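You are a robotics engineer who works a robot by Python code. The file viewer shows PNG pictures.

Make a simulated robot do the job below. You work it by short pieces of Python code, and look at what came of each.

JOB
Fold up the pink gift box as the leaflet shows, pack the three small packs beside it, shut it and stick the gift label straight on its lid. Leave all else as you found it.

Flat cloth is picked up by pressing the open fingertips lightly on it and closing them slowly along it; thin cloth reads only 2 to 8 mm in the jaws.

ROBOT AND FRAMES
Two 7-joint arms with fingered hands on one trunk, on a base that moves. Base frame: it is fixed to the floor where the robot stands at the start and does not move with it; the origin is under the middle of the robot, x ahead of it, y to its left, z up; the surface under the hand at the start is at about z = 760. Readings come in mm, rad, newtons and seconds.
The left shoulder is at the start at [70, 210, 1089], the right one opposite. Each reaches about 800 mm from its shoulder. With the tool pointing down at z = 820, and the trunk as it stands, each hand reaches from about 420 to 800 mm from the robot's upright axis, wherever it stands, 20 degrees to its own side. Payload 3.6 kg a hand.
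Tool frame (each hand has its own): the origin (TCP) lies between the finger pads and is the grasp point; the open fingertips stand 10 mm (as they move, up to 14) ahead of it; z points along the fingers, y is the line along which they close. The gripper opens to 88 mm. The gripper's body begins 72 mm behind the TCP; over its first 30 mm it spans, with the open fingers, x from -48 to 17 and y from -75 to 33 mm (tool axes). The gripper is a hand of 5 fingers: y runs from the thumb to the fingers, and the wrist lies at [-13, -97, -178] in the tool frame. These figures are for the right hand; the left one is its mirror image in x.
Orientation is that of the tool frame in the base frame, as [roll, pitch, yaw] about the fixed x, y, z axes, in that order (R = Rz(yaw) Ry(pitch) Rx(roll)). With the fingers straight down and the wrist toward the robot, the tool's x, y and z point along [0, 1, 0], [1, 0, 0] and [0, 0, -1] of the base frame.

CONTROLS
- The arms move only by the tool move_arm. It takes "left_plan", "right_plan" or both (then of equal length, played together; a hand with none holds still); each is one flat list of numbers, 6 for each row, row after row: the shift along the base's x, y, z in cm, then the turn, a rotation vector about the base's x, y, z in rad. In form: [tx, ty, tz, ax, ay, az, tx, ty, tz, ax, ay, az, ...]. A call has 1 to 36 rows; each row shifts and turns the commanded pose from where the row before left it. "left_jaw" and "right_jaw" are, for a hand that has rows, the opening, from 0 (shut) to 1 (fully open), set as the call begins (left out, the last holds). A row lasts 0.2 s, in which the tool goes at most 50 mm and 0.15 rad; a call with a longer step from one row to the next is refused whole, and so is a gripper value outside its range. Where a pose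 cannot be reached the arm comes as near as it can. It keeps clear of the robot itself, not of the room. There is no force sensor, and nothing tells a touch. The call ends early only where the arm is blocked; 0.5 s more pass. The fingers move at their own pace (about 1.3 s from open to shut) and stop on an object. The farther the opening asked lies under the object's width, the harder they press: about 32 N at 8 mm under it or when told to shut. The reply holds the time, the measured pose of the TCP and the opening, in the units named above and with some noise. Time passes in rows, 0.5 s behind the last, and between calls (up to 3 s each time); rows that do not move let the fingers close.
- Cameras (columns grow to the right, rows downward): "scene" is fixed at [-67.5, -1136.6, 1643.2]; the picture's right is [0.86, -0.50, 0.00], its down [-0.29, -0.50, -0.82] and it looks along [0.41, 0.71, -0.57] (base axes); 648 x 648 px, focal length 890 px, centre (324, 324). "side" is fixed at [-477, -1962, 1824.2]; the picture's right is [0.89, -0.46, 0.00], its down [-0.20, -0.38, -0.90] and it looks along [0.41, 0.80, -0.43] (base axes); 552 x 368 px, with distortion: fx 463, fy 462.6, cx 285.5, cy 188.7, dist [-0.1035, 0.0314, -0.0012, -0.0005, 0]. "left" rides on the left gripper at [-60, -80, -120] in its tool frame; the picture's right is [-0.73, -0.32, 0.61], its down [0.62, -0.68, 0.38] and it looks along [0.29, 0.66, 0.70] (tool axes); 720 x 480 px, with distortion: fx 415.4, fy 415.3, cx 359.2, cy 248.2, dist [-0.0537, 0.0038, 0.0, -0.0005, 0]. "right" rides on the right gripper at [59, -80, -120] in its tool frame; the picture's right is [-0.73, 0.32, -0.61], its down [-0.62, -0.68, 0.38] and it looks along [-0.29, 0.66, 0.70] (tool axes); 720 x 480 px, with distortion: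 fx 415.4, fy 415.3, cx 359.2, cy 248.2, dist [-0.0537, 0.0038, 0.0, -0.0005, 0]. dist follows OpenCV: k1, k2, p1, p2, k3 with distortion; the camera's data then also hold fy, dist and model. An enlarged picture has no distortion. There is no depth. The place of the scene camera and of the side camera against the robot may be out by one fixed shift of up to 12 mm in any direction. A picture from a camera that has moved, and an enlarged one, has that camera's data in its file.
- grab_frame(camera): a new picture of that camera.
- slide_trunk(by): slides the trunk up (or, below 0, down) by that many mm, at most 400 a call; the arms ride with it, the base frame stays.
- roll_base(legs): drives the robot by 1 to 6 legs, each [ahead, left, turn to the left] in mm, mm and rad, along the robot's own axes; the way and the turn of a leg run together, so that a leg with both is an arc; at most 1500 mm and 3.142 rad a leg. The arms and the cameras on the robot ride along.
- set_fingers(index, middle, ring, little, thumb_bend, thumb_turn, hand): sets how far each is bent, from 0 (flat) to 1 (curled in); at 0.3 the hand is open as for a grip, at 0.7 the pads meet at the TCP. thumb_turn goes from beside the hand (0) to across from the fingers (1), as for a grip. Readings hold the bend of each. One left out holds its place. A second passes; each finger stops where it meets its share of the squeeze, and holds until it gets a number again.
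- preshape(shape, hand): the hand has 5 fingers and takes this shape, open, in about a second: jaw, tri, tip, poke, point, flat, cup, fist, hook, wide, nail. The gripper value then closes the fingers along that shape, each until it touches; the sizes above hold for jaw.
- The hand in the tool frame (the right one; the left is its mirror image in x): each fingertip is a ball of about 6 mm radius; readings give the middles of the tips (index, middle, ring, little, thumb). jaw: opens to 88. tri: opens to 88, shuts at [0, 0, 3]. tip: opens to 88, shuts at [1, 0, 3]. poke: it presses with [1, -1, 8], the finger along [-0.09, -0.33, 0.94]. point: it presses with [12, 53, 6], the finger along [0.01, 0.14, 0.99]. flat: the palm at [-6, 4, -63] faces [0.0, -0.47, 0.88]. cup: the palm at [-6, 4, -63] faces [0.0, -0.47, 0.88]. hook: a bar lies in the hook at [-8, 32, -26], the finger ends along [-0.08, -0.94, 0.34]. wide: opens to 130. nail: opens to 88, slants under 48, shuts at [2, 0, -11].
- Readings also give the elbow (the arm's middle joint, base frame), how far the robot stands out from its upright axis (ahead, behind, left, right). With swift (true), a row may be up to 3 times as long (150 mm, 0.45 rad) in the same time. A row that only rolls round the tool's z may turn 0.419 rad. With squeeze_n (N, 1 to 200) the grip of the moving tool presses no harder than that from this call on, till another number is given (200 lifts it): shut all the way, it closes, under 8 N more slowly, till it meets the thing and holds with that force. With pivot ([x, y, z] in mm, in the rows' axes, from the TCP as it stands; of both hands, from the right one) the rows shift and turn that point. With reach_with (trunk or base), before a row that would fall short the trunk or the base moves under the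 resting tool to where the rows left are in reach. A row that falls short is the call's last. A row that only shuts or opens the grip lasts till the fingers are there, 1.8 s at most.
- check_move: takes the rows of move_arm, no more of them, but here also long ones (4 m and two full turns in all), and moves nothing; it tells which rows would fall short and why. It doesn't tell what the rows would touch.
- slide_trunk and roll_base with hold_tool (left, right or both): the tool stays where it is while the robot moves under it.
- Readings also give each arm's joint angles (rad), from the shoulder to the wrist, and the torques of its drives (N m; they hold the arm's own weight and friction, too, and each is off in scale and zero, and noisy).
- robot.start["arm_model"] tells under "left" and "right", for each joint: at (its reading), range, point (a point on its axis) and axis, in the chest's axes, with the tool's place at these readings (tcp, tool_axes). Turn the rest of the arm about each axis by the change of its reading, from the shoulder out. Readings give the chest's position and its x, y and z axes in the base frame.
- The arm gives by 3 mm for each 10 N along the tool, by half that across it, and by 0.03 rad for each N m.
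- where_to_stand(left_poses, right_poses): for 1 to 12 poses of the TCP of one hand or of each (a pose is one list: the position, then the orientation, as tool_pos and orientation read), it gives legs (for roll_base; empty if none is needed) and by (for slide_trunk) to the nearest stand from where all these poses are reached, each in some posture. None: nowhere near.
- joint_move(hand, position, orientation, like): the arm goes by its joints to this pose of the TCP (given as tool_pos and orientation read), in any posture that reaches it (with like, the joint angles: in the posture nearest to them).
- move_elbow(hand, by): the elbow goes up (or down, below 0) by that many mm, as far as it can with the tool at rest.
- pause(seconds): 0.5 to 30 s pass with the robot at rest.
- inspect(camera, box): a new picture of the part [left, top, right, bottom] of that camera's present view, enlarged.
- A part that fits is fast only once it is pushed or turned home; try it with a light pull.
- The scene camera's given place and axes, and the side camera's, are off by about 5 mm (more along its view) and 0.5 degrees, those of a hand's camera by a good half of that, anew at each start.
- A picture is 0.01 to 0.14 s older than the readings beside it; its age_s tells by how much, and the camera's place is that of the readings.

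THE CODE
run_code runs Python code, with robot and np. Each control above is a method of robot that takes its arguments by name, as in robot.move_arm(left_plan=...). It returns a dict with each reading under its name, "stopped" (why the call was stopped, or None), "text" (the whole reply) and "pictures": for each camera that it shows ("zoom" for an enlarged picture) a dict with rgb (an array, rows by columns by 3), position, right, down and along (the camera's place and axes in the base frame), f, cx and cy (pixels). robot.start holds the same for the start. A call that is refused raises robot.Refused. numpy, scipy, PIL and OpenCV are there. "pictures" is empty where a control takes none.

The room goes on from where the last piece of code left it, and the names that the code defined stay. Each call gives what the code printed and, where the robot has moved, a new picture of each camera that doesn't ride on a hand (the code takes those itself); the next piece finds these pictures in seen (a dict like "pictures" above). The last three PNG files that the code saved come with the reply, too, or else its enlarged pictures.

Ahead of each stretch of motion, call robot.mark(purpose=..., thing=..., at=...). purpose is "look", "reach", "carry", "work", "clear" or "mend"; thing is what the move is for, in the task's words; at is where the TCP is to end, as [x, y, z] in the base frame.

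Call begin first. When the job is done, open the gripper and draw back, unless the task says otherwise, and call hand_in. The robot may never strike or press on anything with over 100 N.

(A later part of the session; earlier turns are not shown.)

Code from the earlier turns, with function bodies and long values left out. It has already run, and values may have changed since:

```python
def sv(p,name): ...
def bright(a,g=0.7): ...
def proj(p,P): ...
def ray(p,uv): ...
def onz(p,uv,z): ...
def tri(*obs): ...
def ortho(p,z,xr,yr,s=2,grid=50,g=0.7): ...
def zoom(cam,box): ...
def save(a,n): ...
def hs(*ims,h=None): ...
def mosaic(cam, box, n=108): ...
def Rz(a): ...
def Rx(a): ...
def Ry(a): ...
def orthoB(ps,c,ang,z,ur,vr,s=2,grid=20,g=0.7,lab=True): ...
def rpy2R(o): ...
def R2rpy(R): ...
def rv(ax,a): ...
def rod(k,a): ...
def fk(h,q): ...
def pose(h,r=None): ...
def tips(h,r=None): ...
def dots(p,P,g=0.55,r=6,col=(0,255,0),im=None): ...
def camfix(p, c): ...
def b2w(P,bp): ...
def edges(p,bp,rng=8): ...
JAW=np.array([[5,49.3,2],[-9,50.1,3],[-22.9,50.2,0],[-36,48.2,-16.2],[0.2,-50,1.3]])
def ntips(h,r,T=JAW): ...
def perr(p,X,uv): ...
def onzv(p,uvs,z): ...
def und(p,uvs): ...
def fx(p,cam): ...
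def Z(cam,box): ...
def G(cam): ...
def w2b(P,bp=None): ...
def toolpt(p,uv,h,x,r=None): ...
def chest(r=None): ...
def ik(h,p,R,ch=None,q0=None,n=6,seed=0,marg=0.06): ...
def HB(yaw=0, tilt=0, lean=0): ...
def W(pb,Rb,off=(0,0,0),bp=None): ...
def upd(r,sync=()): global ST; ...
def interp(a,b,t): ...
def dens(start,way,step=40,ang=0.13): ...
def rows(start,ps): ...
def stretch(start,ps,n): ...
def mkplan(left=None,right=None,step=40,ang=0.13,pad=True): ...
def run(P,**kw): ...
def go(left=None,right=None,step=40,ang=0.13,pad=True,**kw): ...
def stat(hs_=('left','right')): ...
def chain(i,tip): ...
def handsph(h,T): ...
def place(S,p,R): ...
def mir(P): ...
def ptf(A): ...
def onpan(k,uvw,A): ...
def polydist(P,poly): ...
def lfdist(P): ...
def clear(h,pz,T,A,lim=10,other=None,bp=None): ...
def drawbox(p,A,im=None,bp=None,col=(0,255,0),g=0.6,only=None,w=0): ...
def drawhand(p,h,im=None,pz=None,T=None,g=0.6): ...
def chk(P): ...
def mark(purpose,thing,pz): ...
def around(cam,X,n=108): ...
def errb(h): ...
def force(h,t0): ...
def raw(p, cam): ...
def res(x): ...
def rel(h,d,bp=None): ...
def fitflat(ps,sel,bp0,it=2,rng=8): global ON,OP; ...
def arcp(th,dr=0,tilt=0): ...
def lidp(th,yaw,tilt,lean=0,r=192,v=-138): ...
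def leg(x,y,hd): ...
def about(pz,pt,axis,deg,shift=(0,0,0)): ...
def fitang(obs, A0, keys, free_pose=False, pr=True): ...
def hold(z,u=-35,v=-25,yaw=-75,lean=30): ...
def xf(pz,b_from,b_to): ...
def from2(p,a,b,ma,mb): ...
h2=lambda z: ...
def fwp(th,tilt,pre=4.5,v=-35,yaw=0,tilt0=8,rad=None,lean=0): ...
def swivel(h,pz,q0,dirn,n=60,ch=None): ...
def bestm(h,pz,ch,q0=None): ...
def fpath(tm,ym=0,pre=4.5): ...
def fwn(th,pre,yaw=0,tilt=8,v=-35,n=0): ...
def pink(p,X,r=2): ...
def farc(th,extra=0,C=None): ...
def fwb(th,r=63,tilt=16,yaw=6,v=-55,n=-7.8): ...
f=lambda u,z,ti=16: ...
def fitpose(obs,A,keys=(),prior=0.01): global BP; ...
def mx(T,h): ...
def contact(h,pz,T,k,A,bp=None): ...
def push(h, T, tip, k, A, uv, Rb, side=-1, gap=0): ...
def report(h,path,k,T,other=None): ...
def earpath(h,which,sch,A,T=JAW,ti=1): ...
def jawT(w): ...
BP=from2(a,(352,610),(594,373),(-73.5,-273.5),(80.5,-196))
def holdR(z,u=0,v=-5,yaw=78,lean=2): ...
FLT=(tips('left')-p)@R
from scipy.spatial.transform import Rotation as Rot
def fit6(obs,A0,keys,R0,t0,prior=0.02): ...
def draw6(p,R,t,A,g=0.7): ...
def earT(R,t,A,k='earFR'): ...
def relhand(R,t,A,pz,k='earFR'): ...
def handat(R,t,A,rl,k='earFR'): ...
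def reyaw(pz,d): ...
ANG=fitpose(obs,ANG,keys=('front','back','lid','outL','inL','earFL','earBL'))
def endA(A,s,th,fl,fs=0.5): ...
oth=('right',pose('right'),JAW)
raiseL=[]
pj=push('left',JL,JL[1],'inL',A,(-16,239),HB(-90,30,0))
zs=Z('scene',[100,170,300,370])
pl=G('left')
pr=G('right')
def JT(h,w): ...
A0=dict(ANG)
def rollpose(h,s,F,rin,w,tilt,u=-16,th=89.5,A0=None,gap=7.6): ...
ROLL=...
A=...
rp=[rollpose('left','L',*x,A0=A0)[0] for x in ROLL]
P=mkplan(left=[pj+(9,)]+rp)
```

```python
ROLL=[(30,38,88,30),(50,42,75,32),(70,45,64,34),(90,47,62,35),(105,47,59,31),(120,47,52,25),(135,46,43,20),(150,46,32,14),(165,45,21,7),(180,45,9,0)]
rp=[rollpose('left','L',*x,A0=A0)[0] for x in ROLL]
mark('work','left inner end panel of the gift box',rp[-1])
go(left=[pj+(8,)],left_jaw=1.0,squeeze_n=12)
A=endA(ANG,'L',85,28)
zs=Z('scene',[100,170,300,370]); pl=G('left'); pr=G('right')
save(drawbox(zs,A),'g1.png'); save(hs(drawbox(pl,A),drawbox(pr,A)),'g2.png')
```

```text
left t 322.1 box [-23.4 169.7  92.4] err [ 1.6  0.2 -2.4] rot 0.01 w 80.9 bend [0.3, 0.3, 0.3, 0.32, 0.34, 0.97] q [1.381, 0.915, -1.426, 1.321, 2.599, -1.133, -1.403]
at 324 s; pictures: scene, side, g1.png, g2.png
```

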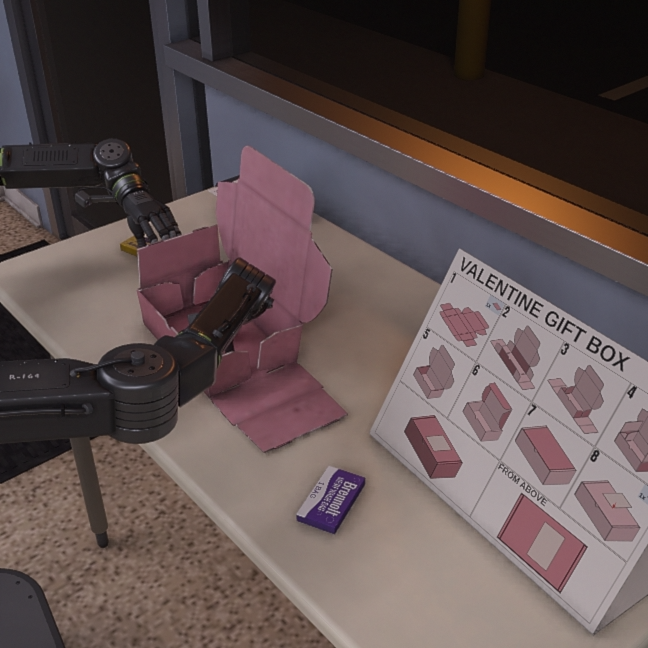

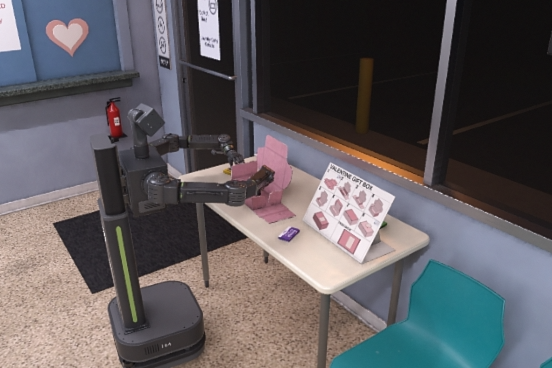

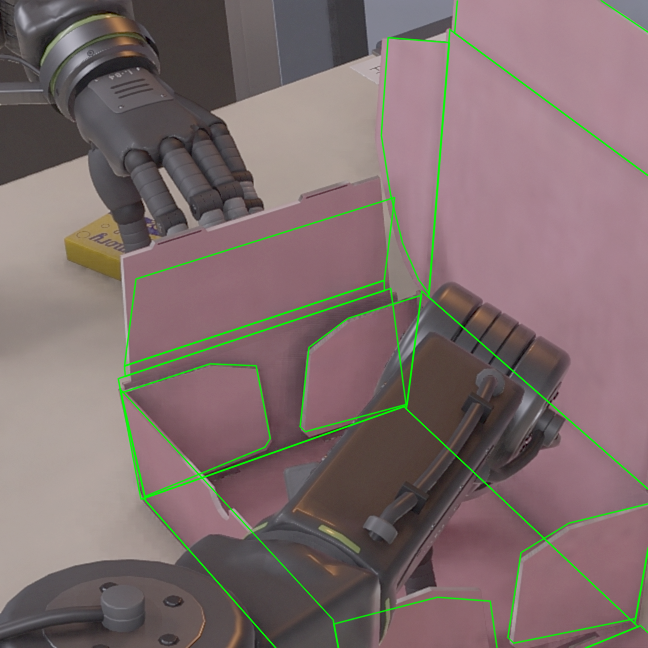

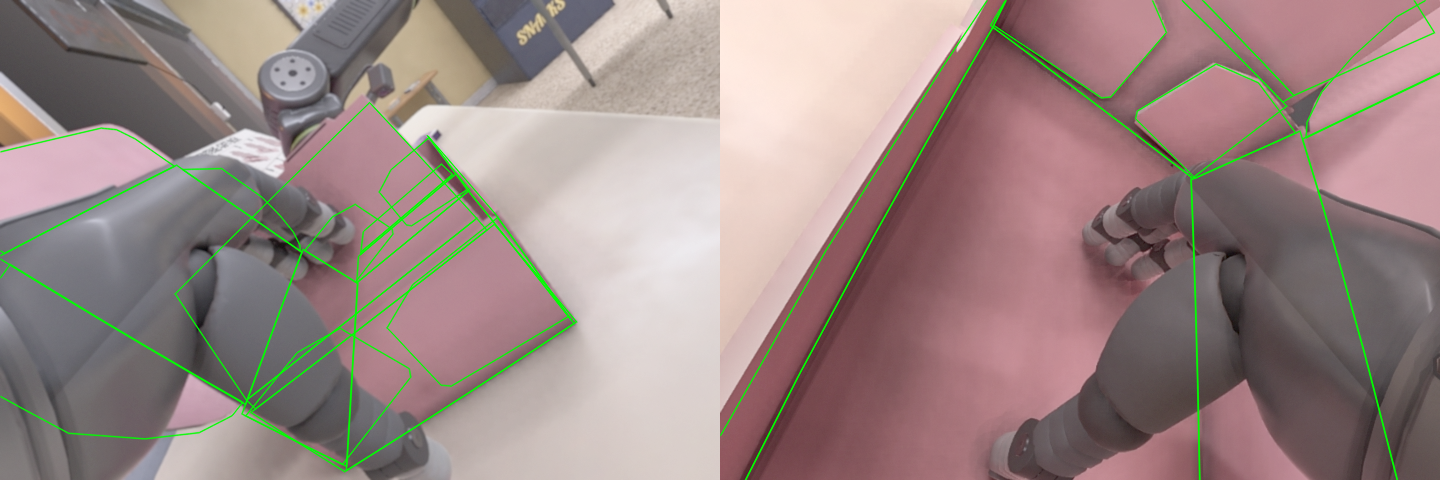

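```python
wB=[rollpose('left','L',F,rin,60,tl,A0=A0)[0]+(14,) for F,rin,tl in [(30,39,31),(50,42,33),(70,45,35),(90,47,35),(105,47,31)]]
go(left=wB,left_jaw=60/88)
A=endA(A0,'L',89,105)
zs=Z('scene',[100,170,300,370]); pl=G('left'); pr=G('right')
save(drawbox(zs,A),'g1.png'); save(hs(drawbox(pl,A),drawbox(pr,A)),'g2.png')
```

```text
left t 328.3 box [-24.8 103.2  61.3] err [ 0.2 -1.  -0.1] rot 0.005 w 64.8 bend [0.41, 0.4, 0.43, 0.43, 0.41, 0.99] q [1.216, 0.787, -1.257, 1.353, 2.44, -1.031, -1.325]
at 330 s; pictures: scene, side, g1.png, g2.png
```

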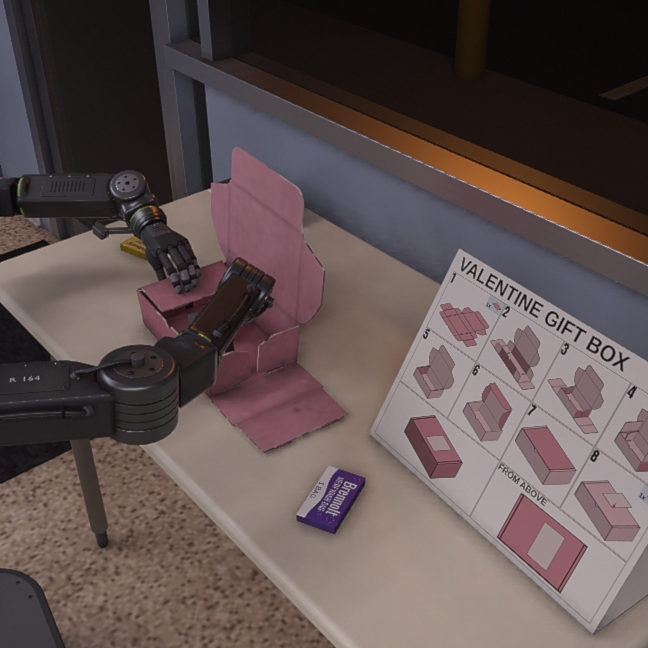

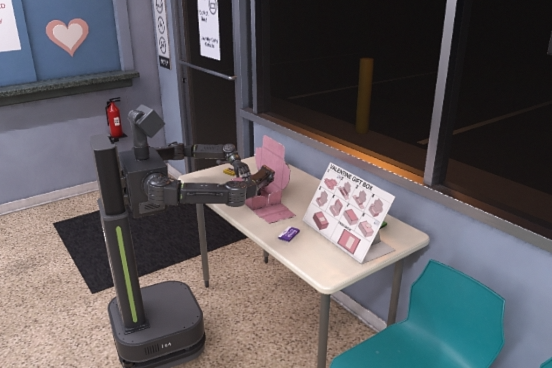

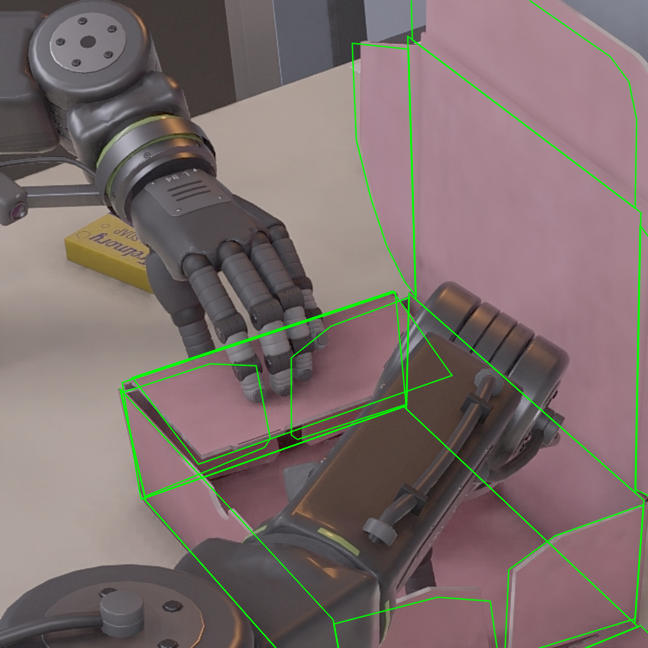

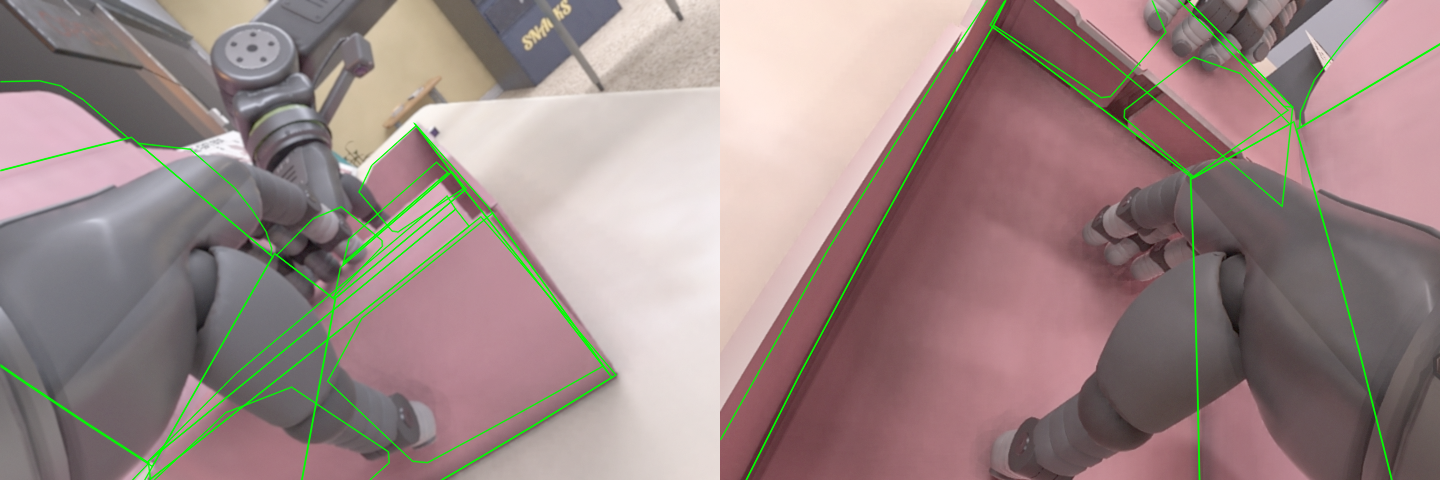

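```python
go(left=[rp[5]+(12,),rp[6]+(12,)],left_jaw=41/88)
go(left=[rp[7]+(12,),rp[8]+(12,)],left_jaw=19/88)
A=endA(A0,'L',89,163)
zs=Z('scene',[100,170,300,370]); pl=G('left'); pr=G('right')
save(drawbox(zs,A),'g1.png'); save(hs(drawbox(pl,A),drawbox(pr,A)),'g2.png')
save(bright(Z('right',[260,0,620,240])['rgb']),'g3.png')
```

```text
left t 332.9 box [-24.1 106.9  46.5] err [ 0.9  0.2 -1. ] rot 0.008 w 48.8 bend [0.46, 0.46, 0.46, 0.5, 0.49, 1.0] q [1.307, 0.77, -1.353, 1.374, 2.279, -1.038, -1.189]
left t 334.2 box [-25.3 111.9  37. ] err [-0.3 -2.1 -1.1] rot 0.004 w 28.9 bend [0.57, 0.57, 0.5, 0.6, 0.59, 1.0] q [1.419, 0.73, -1.463, 1.391, 2.094, -1.086, -1.019]
at 337 s; pictures: scene, side, g1.png, g2.png, g3.png
```

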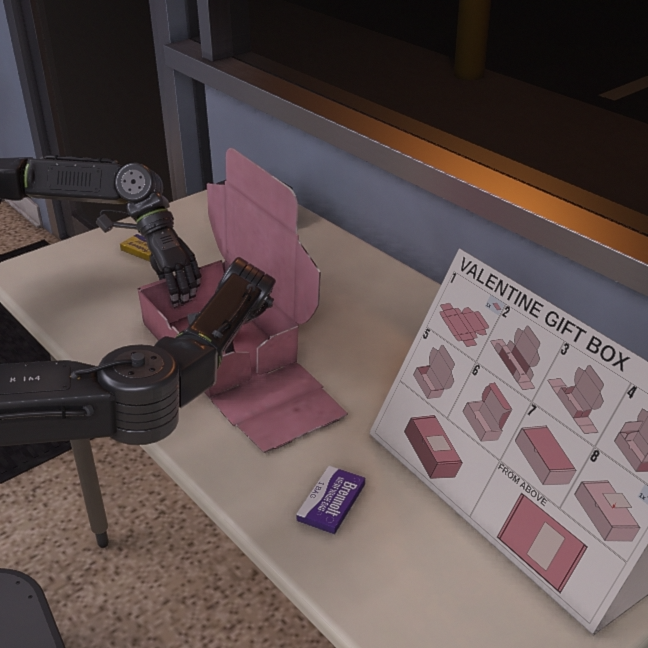

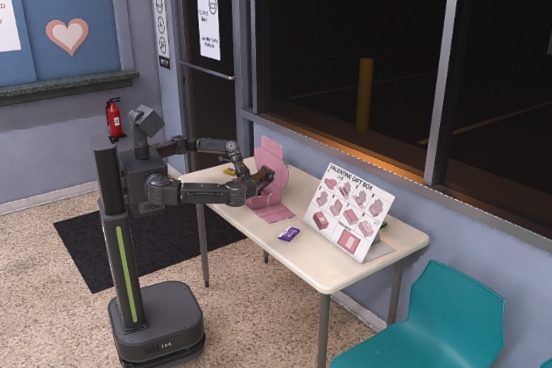

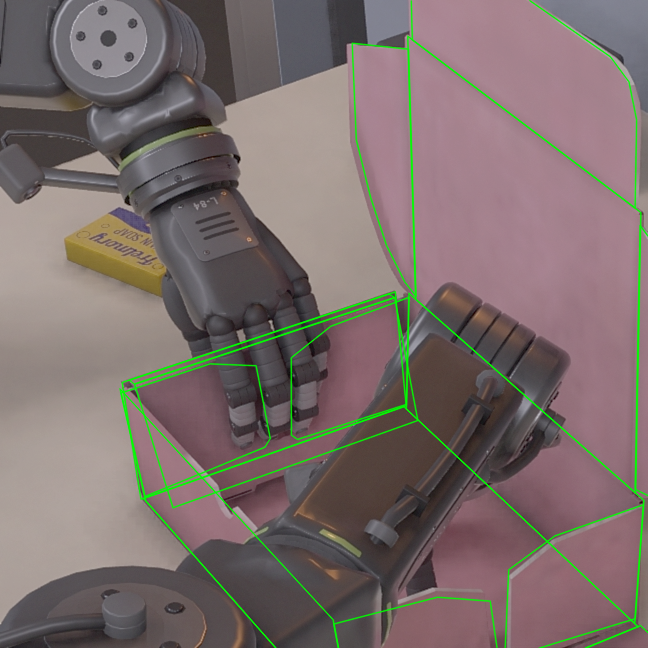

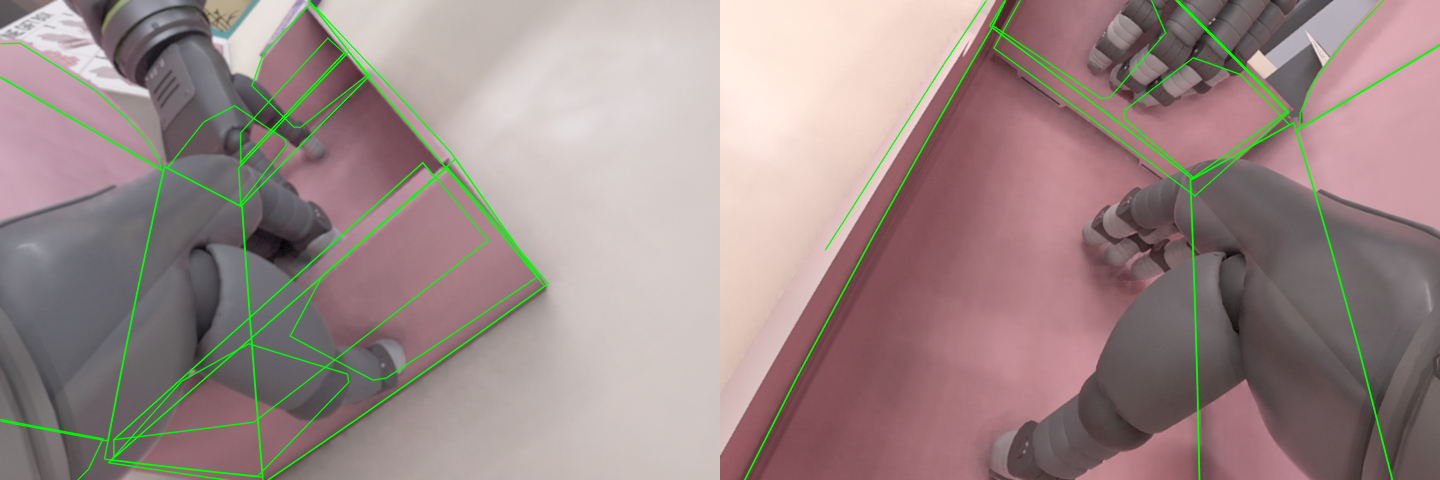

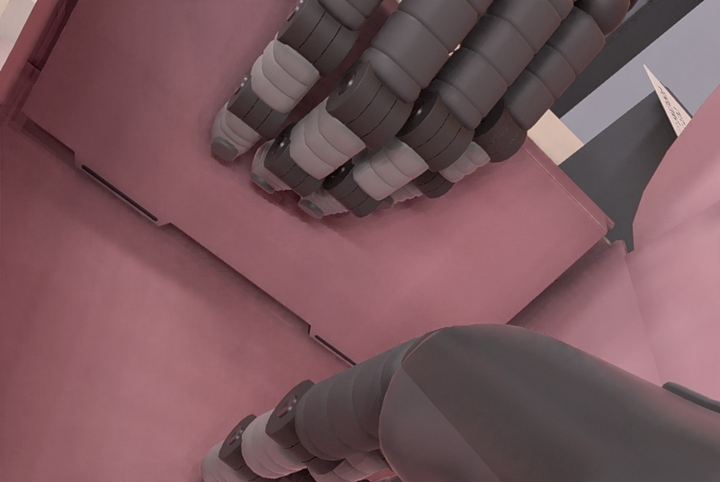

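```python
go(left=[rp[9]+(3,)],left_jaw=0,squeeze_n=25)
A=endA(A0,'L',90,180)
zs=Z('scene',[100,170,300,370]); pl=G('left'); pr=G('right')
save(drawbox(zs,A),'g1.png'); save(hs(drawbox(pl,A),drawbox(pr,A)),'g2.png')
save(bright(Z('right',[260,0,620,240])['rgb']),'g3.png')
```

```text
left t 339.9 box [-23.6 114.3  38. ] err [ 1.4 -4.4  3.6] rot 0.016 w 16.8 bend [0.61, 0.61, 0.62, 0.65, 0.62, 1.0] q [1.47, 0.7, -1.506, 1.393, 2.016, -1.126, -0.946]
at 343 s; pictures: scene, side, g1.png, g2.png, g3.png
```

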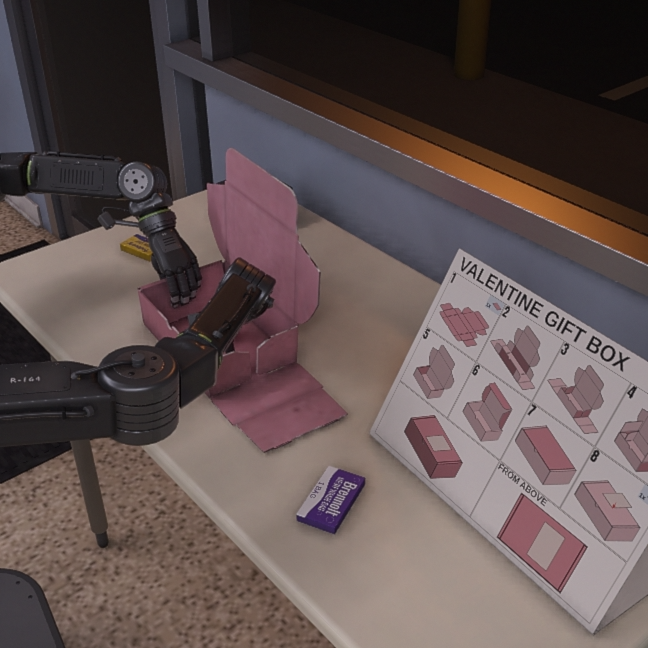

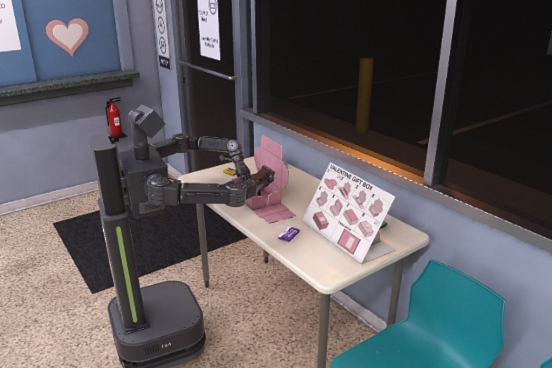

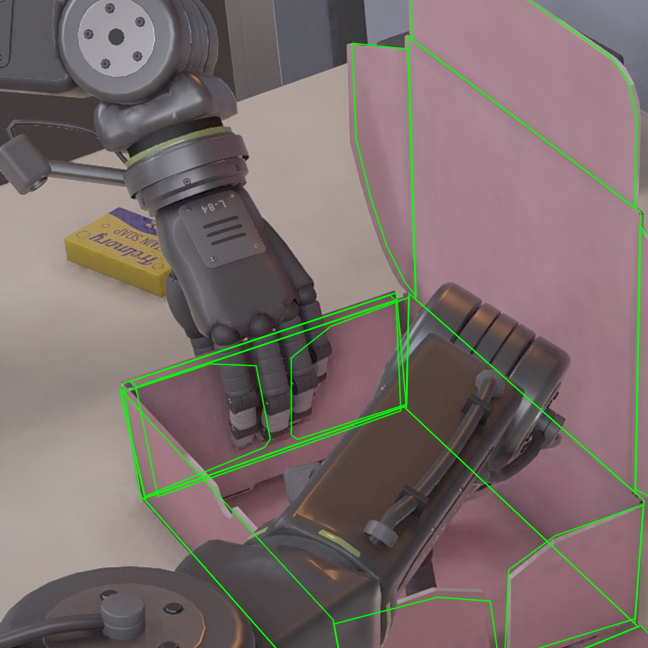

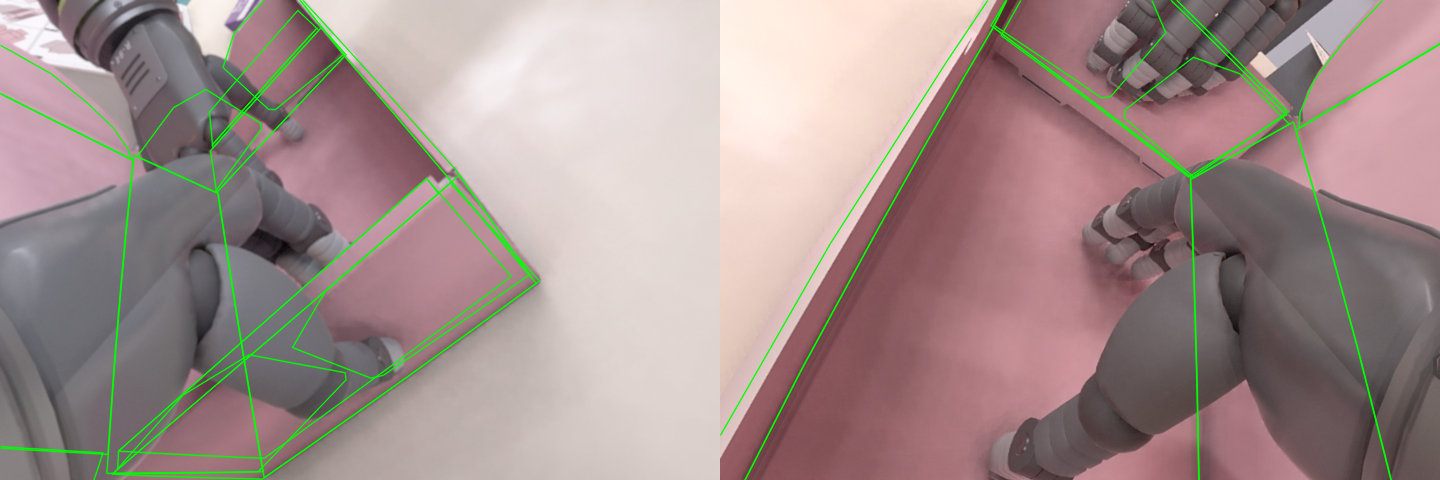

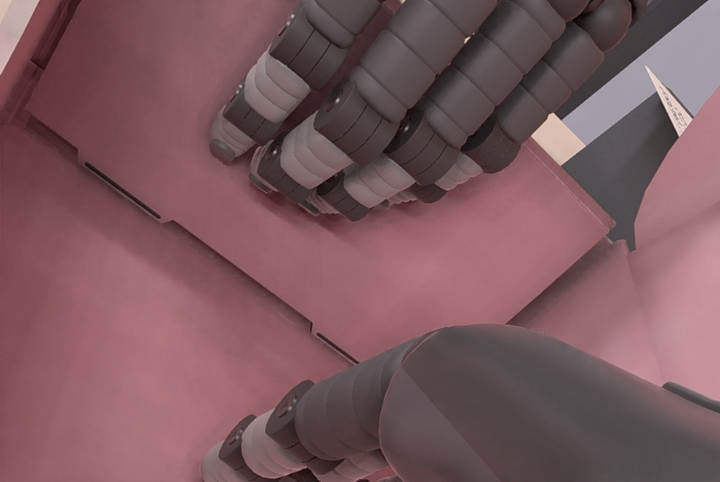

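```python
za=Z('right',[260,10,410,110]); zb=Z('right',[500,50,650,150]); zc=Z('left',[370,130,520,230]); zd=Z('scene',[125,270,233,378])
save(hs(bright(za['rgb'],0.55),bright(zb['rgb'],0.6)),'g1.png'); save(hs(bright(zc['rgb'],0.8),bright(zd['rgb'],0.55),h=480),'g2.png')
print(np.round([w2b(t) for t in tips('left')],1))
```

```text
[[-28.7  98.2  35.4]
 [-14.8  97.8  34.7]
 [ -1.   98.   38. ]
 [ 10.8 101.2  48.2]
 [-23.5 127.3  35.6]]
at 346 s; pictures: g1.png, g2.png
```

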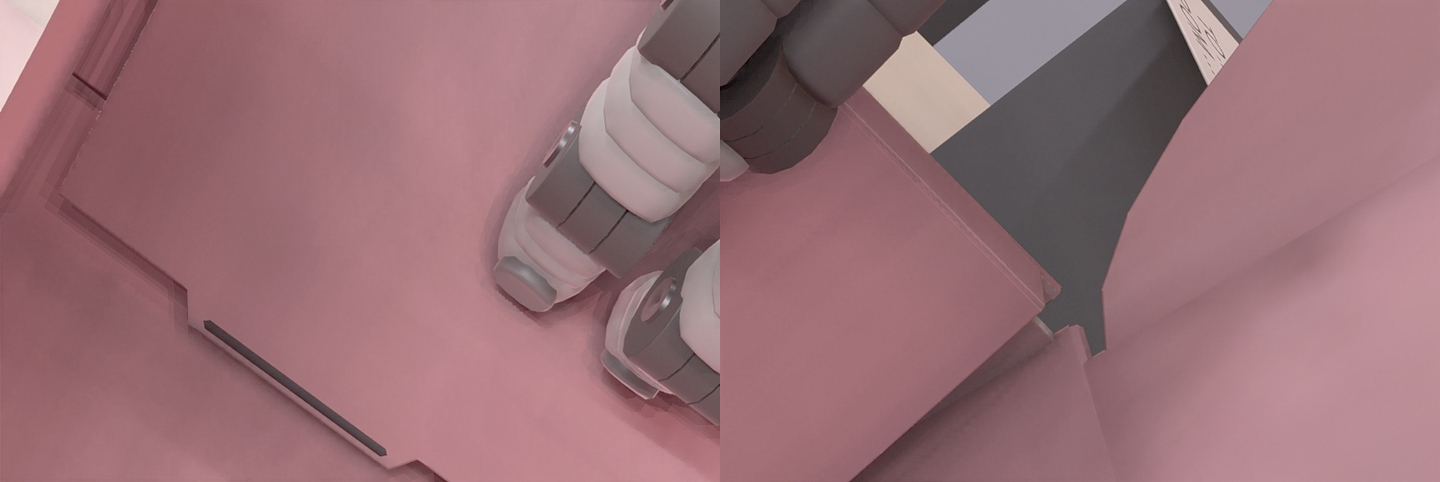

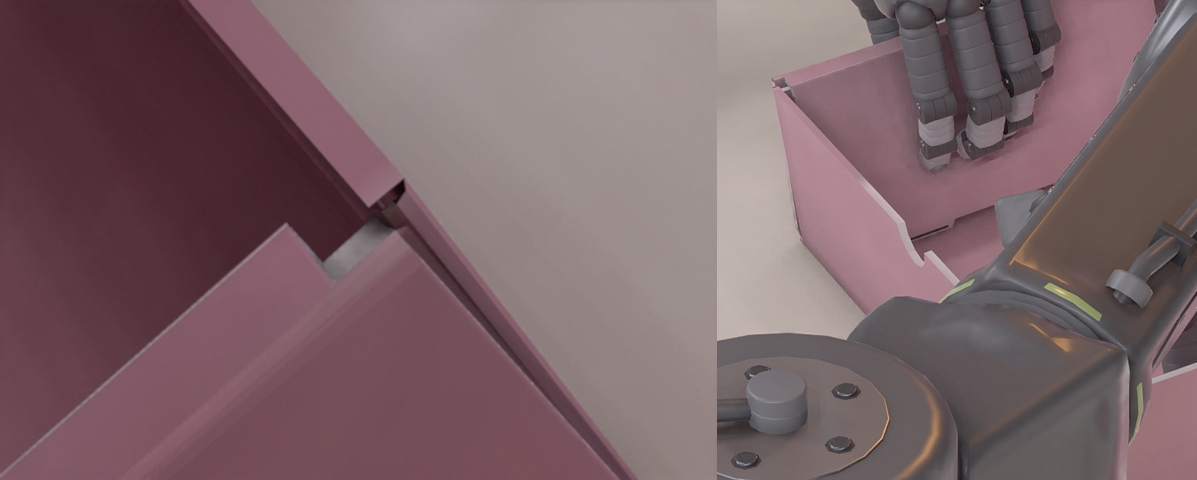

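```python
pm=pose('left'); tt=(tips('left')[4]-pm[0])@pm[1]; thb=w2b(tips('left')[4]); print(thb,tt)
pz=W((thb[0]-1,thb[1]+2.5,thb[2]+2),HB(-90,8,0),tt); print(np.round(w2b(pz[0]),1))
go(left=[pz+(3,)],left_jaw=0,squeeze_n=32)
print(np.round([w2b(t) for t in tips('left')],1))
pr=Z('right',[260,0,620,240]); save(bright(pr['rgb']),'g3.png')
```

```text
[-23.477 127.253  35.566] [ -0.  -13.    2.2]
[-24.5 117.2  41.6]
left t 349.0 box [-22.8 119.   37. ] err [ 1.7  1.8 -4.6] rot 0.007 w 10.7 bend [0.68, 0.69, 0.67, 0.68, 0.65, 1.0] q [1.403, 0.738, -1.436, 1.386, 2.1, -1.101, -1.035]
[[-29.6 109.4  34.5]
 [-14.5 108.8  37.2]
 [ -1.5 107.8  39.3]
 [ 12.2 109.9  48.7]
 [-24.  124.9  35.5]]
at 350 s; pictures: scene, side, g3.png
```

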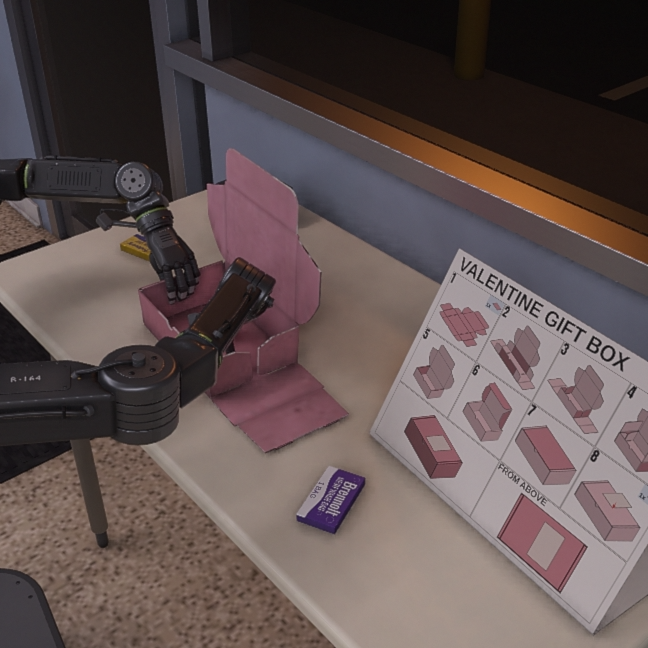

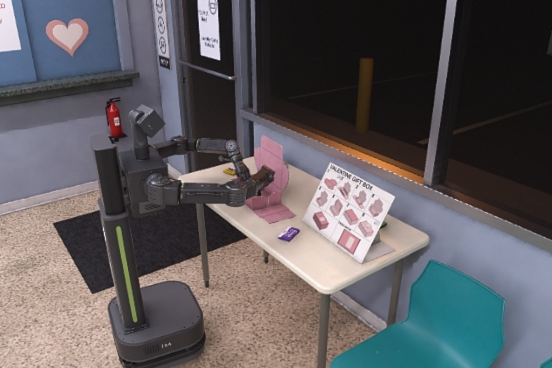

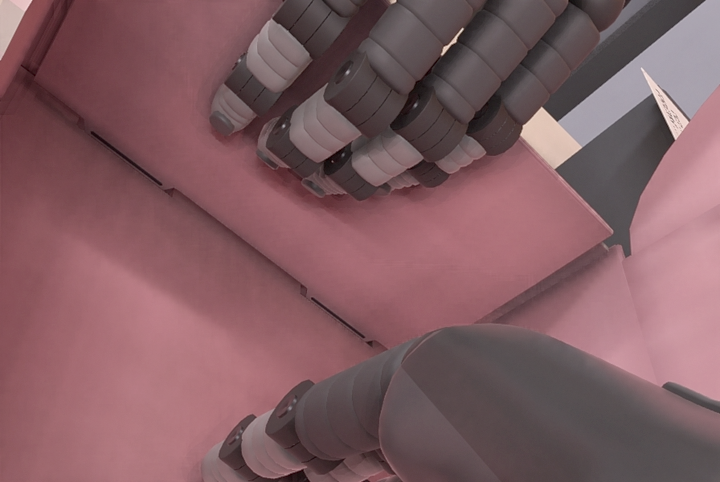

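```python
za0=Z('right',[260,10,410,110])
pz=W((-23.5,118.5,33.5),HB(-90,3,0))
go(left=[pz+(4,)])
print(np.round([w2b(t) for t in tips('left')],1))
za=Z('right',[260,10,410,110]); zb=Z('right',[370,110,520,210])
save(hs(bright(za0['rgb'],0.55),bright(za['rgb'],0.55)),'g1.png'); save(bright(zb['rgb'],0.55),'g2.png')
```

```text
left t 353.6 box [-22.9 119.3  36.9] err [0.6 0.8 3.4] rot 0.005 w 9.2 bend [0.69, 0.69, 0.68, 0.69, 0.65, 1.0] q [1.454, 0.714, -1.499, 1.386, 2.053, -1.107, -0.984]
[[-28.4 110.7  35.6]
 [-13.2 110.3  35.1]
 [  0.2 110.1  38. ]
 [ 12.  109.9  48.3]
 [-23.8 126.3  37. ]]
at 355 s; pictures: scene, side, g1.png, g2.png
```

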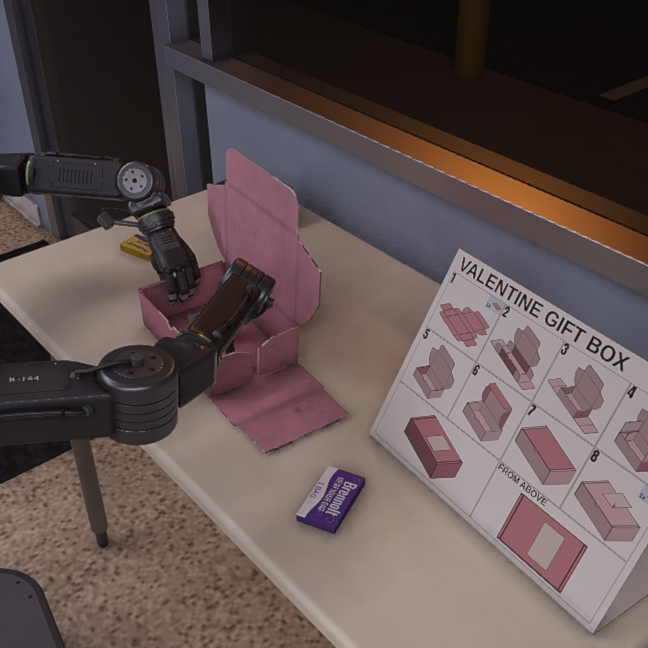

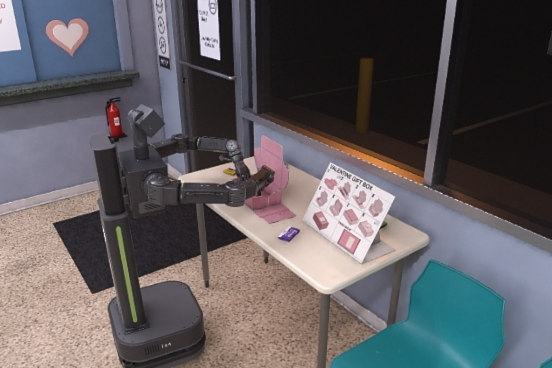

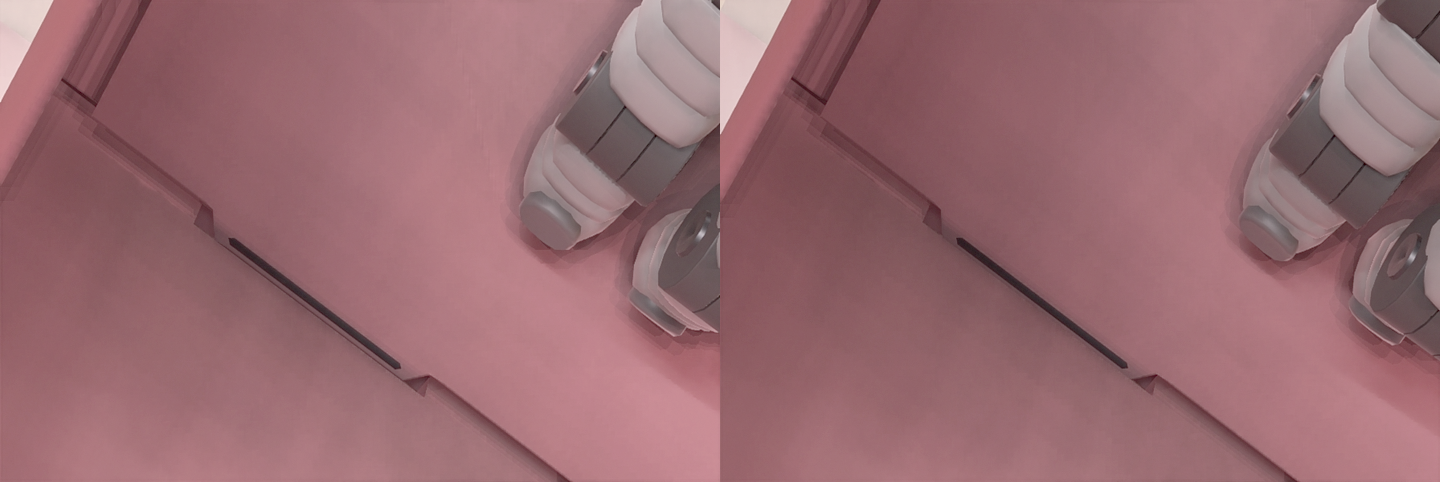

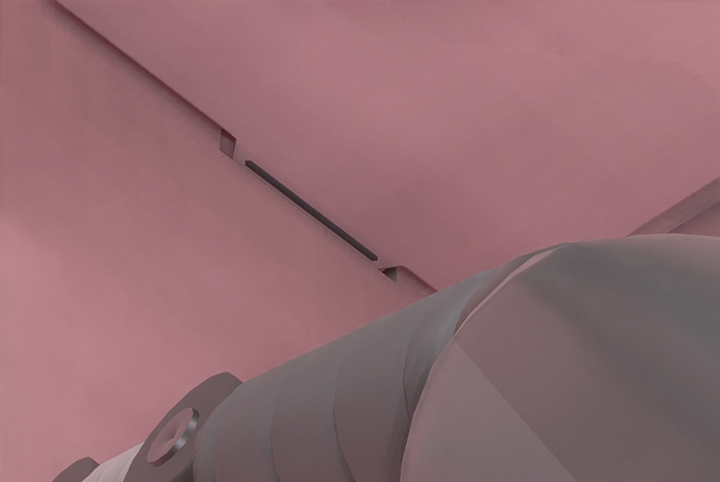

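```python
ANG=endA(ANG,'L',90,180); ANG.update({'back':86,'front':89,'earBL':90,'earFL':90})
z2=around('scene',b2w((0,-170,30),BP),170); save(drawbox(z2,ANG),'g1.png')
zp=around('scene',np.array([358,-395,770.]),108); save(bright(zp['rgb']),'g2.png')
z3=around('scene',b2w((50,60,120),BP),230); save(drawbox(z3,ANG),'g3.png')
```

```text
at 358 s; pictures: g1.png, g2.png, g3.png
```

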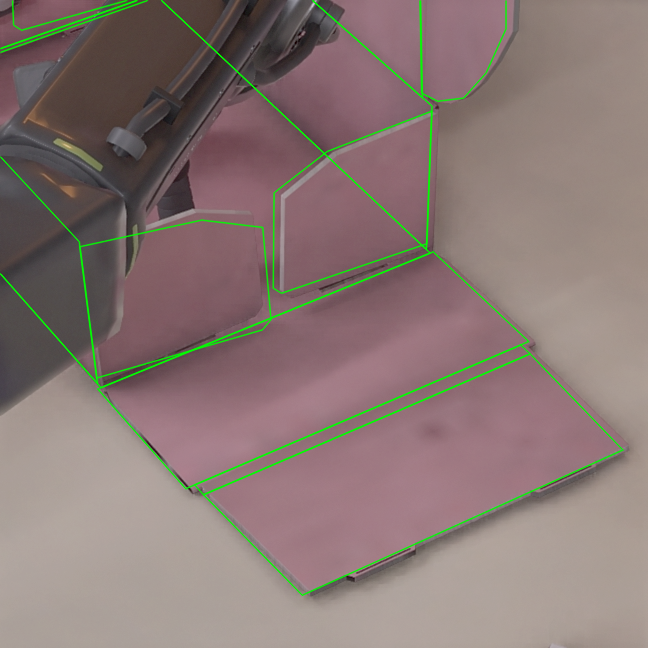

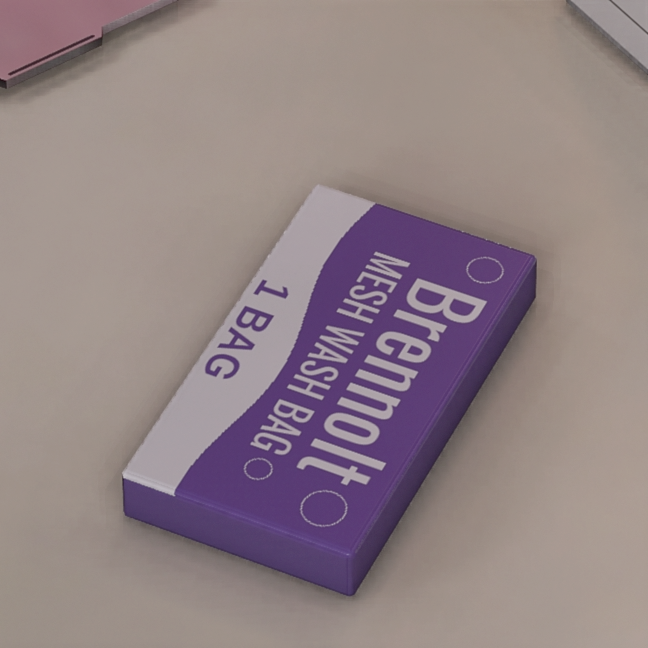

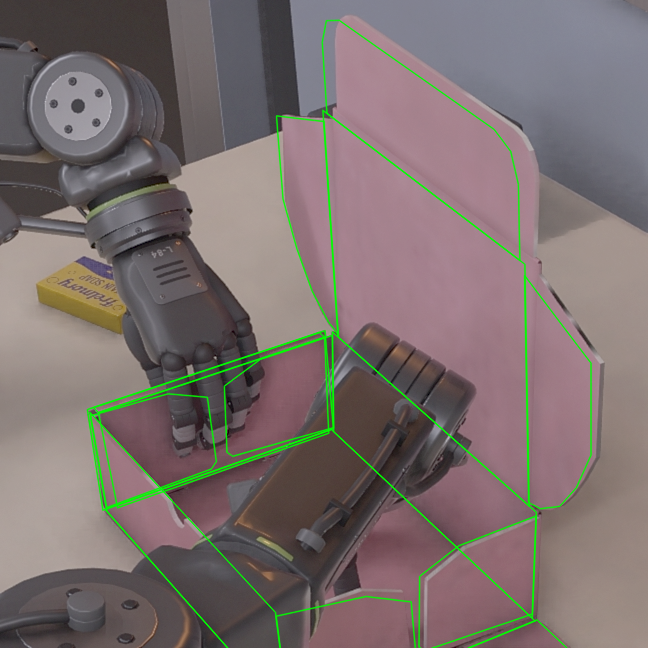

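```python
obs=[(z2,'inR',(73.5,-273.5,1.4),(628,448)),(z2,'inR',(-73.5,-273.5,1.4),(310,593)),(z2,'outR',(80.5,-196,1.4),(534,343)),(z2,'outR',(-80.5,-196,1.4),(192,487)),(z2,'back',(152,-119.5,0),(437,106)),(z3,'flapR',(278,-175.5,0),(602,363)),(z3,'flapL',(278,175.5,0),(283,116)),
(z2,'earFR',(-134,-195,0),(251,212)),(z2,'earFR',(-146,-170,0),(195,210)),(z2,'earFR',(-86,-195,-1.4),(263,308)),(z2,'earBR',(134,-195,0),(283,197)),(z2,'earBR',(146,-170,0),(333,157)),(z2,'earBR',(86,-195,0),(281,291)),(z3,'front',(-152,119.5,0),(93,416)),(z3,'front',(-79,119.5,-1.4),(106,511))]
ANG=fitpose(obs,ANG,keys=('front','back','lid','earFR','earBR')); print(BP)
save(hs(drawbox(z2,ANG),bright(z2['rgb'],0.6)),'g1.png')
bot=[onz(zp,q,760) for q in [(125,516),(353,597),(535,297)]]; print(np.round(bot,1))
for zt in (774,776,778): print(zt,np.round([onz(zp,q,zt)[:2] for q in [(122,476),(352,556),(537,255),(317,184)]],1).tolist())
```

```text
dpose [ 0.3 -2.2] 0.24 {'front': 89.2, 'back': 85.8, 'lid': 1.6, 'earFR': 90.7, 'earBR': 88.2} [ 0.3  0.2 -0.4  0.7 -0.2 -1.1 -0.3  0.6 -0.1  0.6 -0.4 -0.5  0.2 -0.2  0.7 -0.2  0.9  0.1 -0.2 -1.1 -0.4 -0.   0.5 -1.  -0.1  0.7 -0.7 -1.   0.3  2.2]
[376.516  -1.119   0.059 759.945]
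[[ 296.5 -412.1  760. ]
 [ 327.4 -457.8  760. ]
 [ 409.5 -402.7  760. ]]
774 [[295.7, -413.1], [326.7, -458.6], [409.3, -403.3], [378.3, -357.7]]
776 [[294.8, -414.8], [325.7, -460.1], [408.2, -405.0], [377.2, -359.5]]
778 [[294.0, -416.5], [324.8, -461.7], [407.1, -406.7], [376.2, -361.3]]
at 358 s; pictures: g1.png
```

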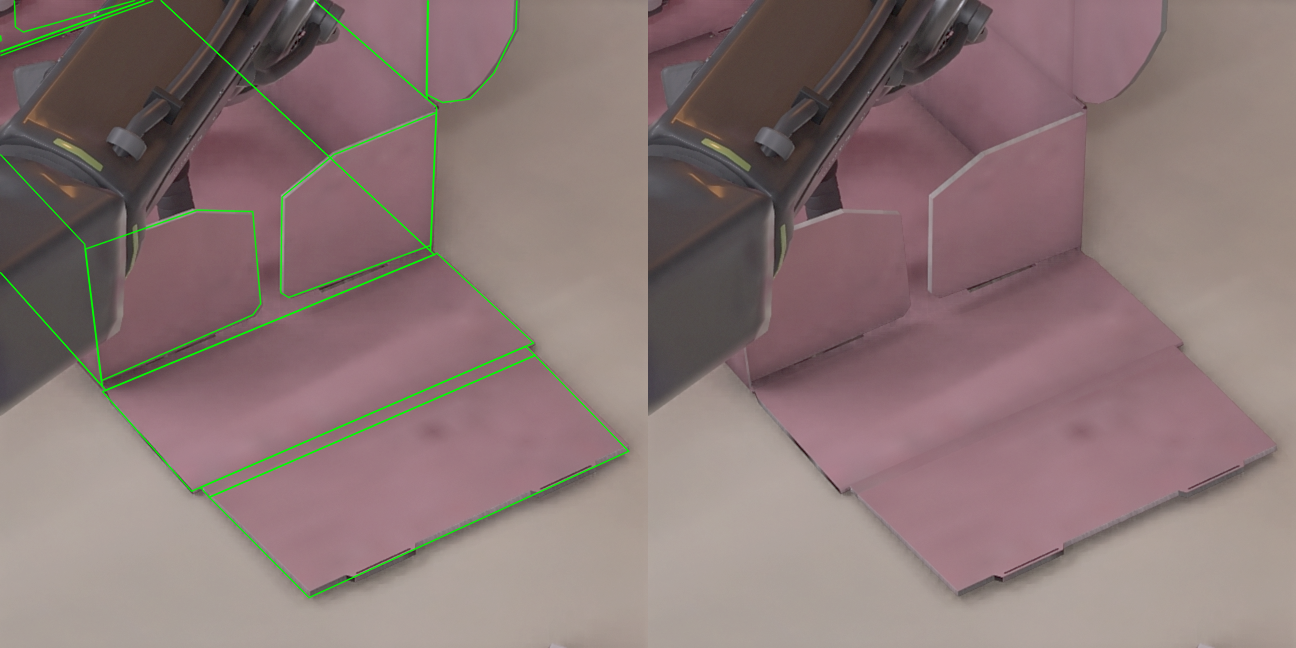

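```python
FRT=FLT*np.array([-1,1,1])
def rotw(pz,c,ax,deg):
    Q=Rot.from_rotvec(np.array(ax)/np.linalg.norm(ax)*np.radians(deg)).as_matrix(); return (c+Q@(pz[0]-c),Q@pz[1])
axv=b2w((0,1,0),BP)-b2w((0,0,0),BP); piv=b2w((80,0,0),BP)
Lm=pose('left'); upL=[rotw(Lm,piv,axv,d) for d in (1,4,8,12,15.5)]
print([np.round(w2b(q[0])) for q in upL])
shR0=W((-66,-296,10),HB(62,0,0),FRT[1]); shR1=W((-38,-242,10),HB(62,0,0),FRT[1])
pre=W(w2b(shR0[0])+np.array([0,0,52]),HB(62,0,0))
p0=w2b(pose('right')[0])
rway=[W((p0[0],p0[1],30),HB(78,0,2)),W((p0[0]-8,p0[1]-12,88),HB(76,0,0)),W((-55,-200,98),HB(68,0,0)),pre]
for q in dens(pose('right'),rway,step=35): print(np.round(w2b(q[0])),clear('right',q,JAW,ANG,lim=8))
print('start tips',np.round([w2b(shR0[0]+shR0[1]@t) for t in FRT]).tolist())
P=mkplan(right=rway+[shR0,shR1],step=45); print(chk(P))
P=mkplan(left=upL); print(chk(P))
```

```text
[array([-22., 122.,  39.]), array([-20., 122.,  44.]), array([-17., 122.,  51.]), array([-13., 122.,  57.]), array([ -9., 122.,  63.])]
[ -6. -29.  30.] {}
[-10. -35.  59.] {}
[-14. -41.  88.] {}
[-22. -73.  90.] {}
[ -30. -104.   92.] {}
[ -39. -136.   94.] {}
[ -47. -168.   96.] {}
[ -55. -200.   98.] {}
[ -65. -228.   89.] {}
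[ -75. -256.   81.] {}
[ -85. -285.   72.] {}
[ -95. -313.   64.] {}
[-105. -341.   55.] {}
[-115. -369.   47.] {}
start tips [[-87.0, -294.0, 14.0], [-66.0, -296.0, 10.0], [-53.0, -310.0, 12.0], [-46.0, -333.0, 25.0], [-213.0, -361.0, 71.0]]
every row is in reach
True
every row is in reach
True
at 361 s; pictures: scene, side
```

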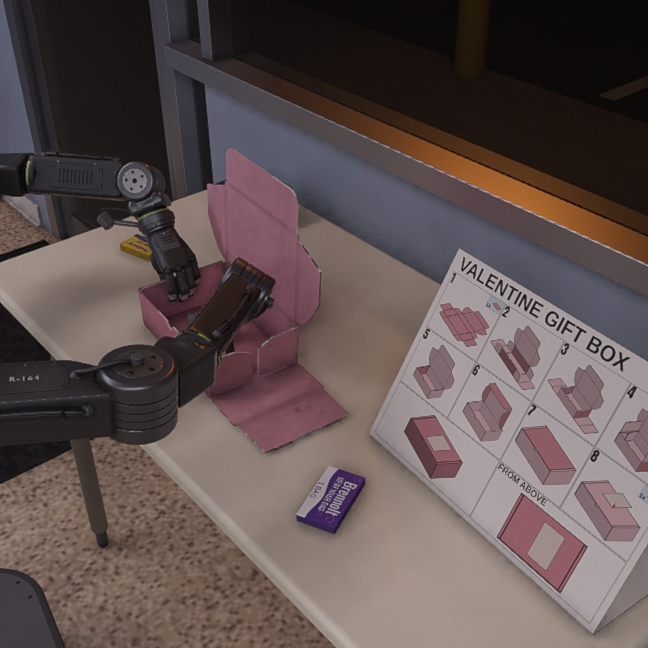

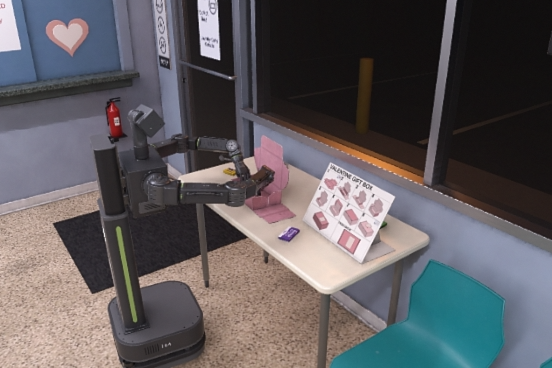

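```python
mark('reach','under the right end flap',shR0)
go(right=rway,step=45)
r=robot.set_fingers(hand='right',index=0,middle=0,ring=0,little=0,thumb_bend=0,thumb_turn=0); upd(r)
assert np.linalg.norm(upL[-1][0]-Lm[0])<35
go(left=upL,right=[shR0+(11,)])
zs=Z('scene',[90,150,390,450]); pl=G('left'); pr=G('right')
Q=Rot.from_rotvec(axv*np.radians(15.5)).as_matrix(); Rb0=Rot.from_euler('z',BP[2]).as_matrix(); tb0=np.array([BP[0],BP[1],BP[3]])
R6=Q@Rb0; t6=piv+Q@(tb0-piv)
save(draw6(zs,R6,t6,ANG),'g1.png'); save(hs(draw6(pl,R6,t6,ANG),draw6(pr,R6,t6,ANG)),'g2.png')
print(np.round([w2b(t) for t in tips('right')]).tolist())
```

```text
right t 365.1 box [-117.3 -367.9   48.3] err [-1.9  1.3  1.5] rot 0.006 w 84.1 bend [0.31, 0.3, 0.3, 0.31, 0.15, 0.97] q [1.379, 1.3, -1.414, 1.529, 2.066, -1.176, -1.047]
left t 368.2 box [ -7.8 120.6  61.1] err [ 1.3 -1.  -1.9] rot 0.005 w 8.7 bend [0.68, 0.69, 0.7, 0.71, 0.66, 1.0] q [1.546, 0.522, -1.602, 0.976, 2.318, -1.398, -1.045]
right t 368.2 box [-115.7 -367.2   -4.6] err [-0.2  2.   0.6] rot 0.006 w 139.5 bend [0.0, 0.0, 0.01, 0.0, 0.0, 0.03] q [1.288, 1.281, -1.436, 1.504, 2.075, -1.082, -1.115]
[[-86.0, -291.0, 16.0], [-66.0, -293.0, 13.0], [-54.0, -307.0, 16.0], [-47.0, -331.0, 26.0], [-213.0, -360.0, 71.0]]
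at 368 s; pictures: scene, side, g1.png, g2.png
```

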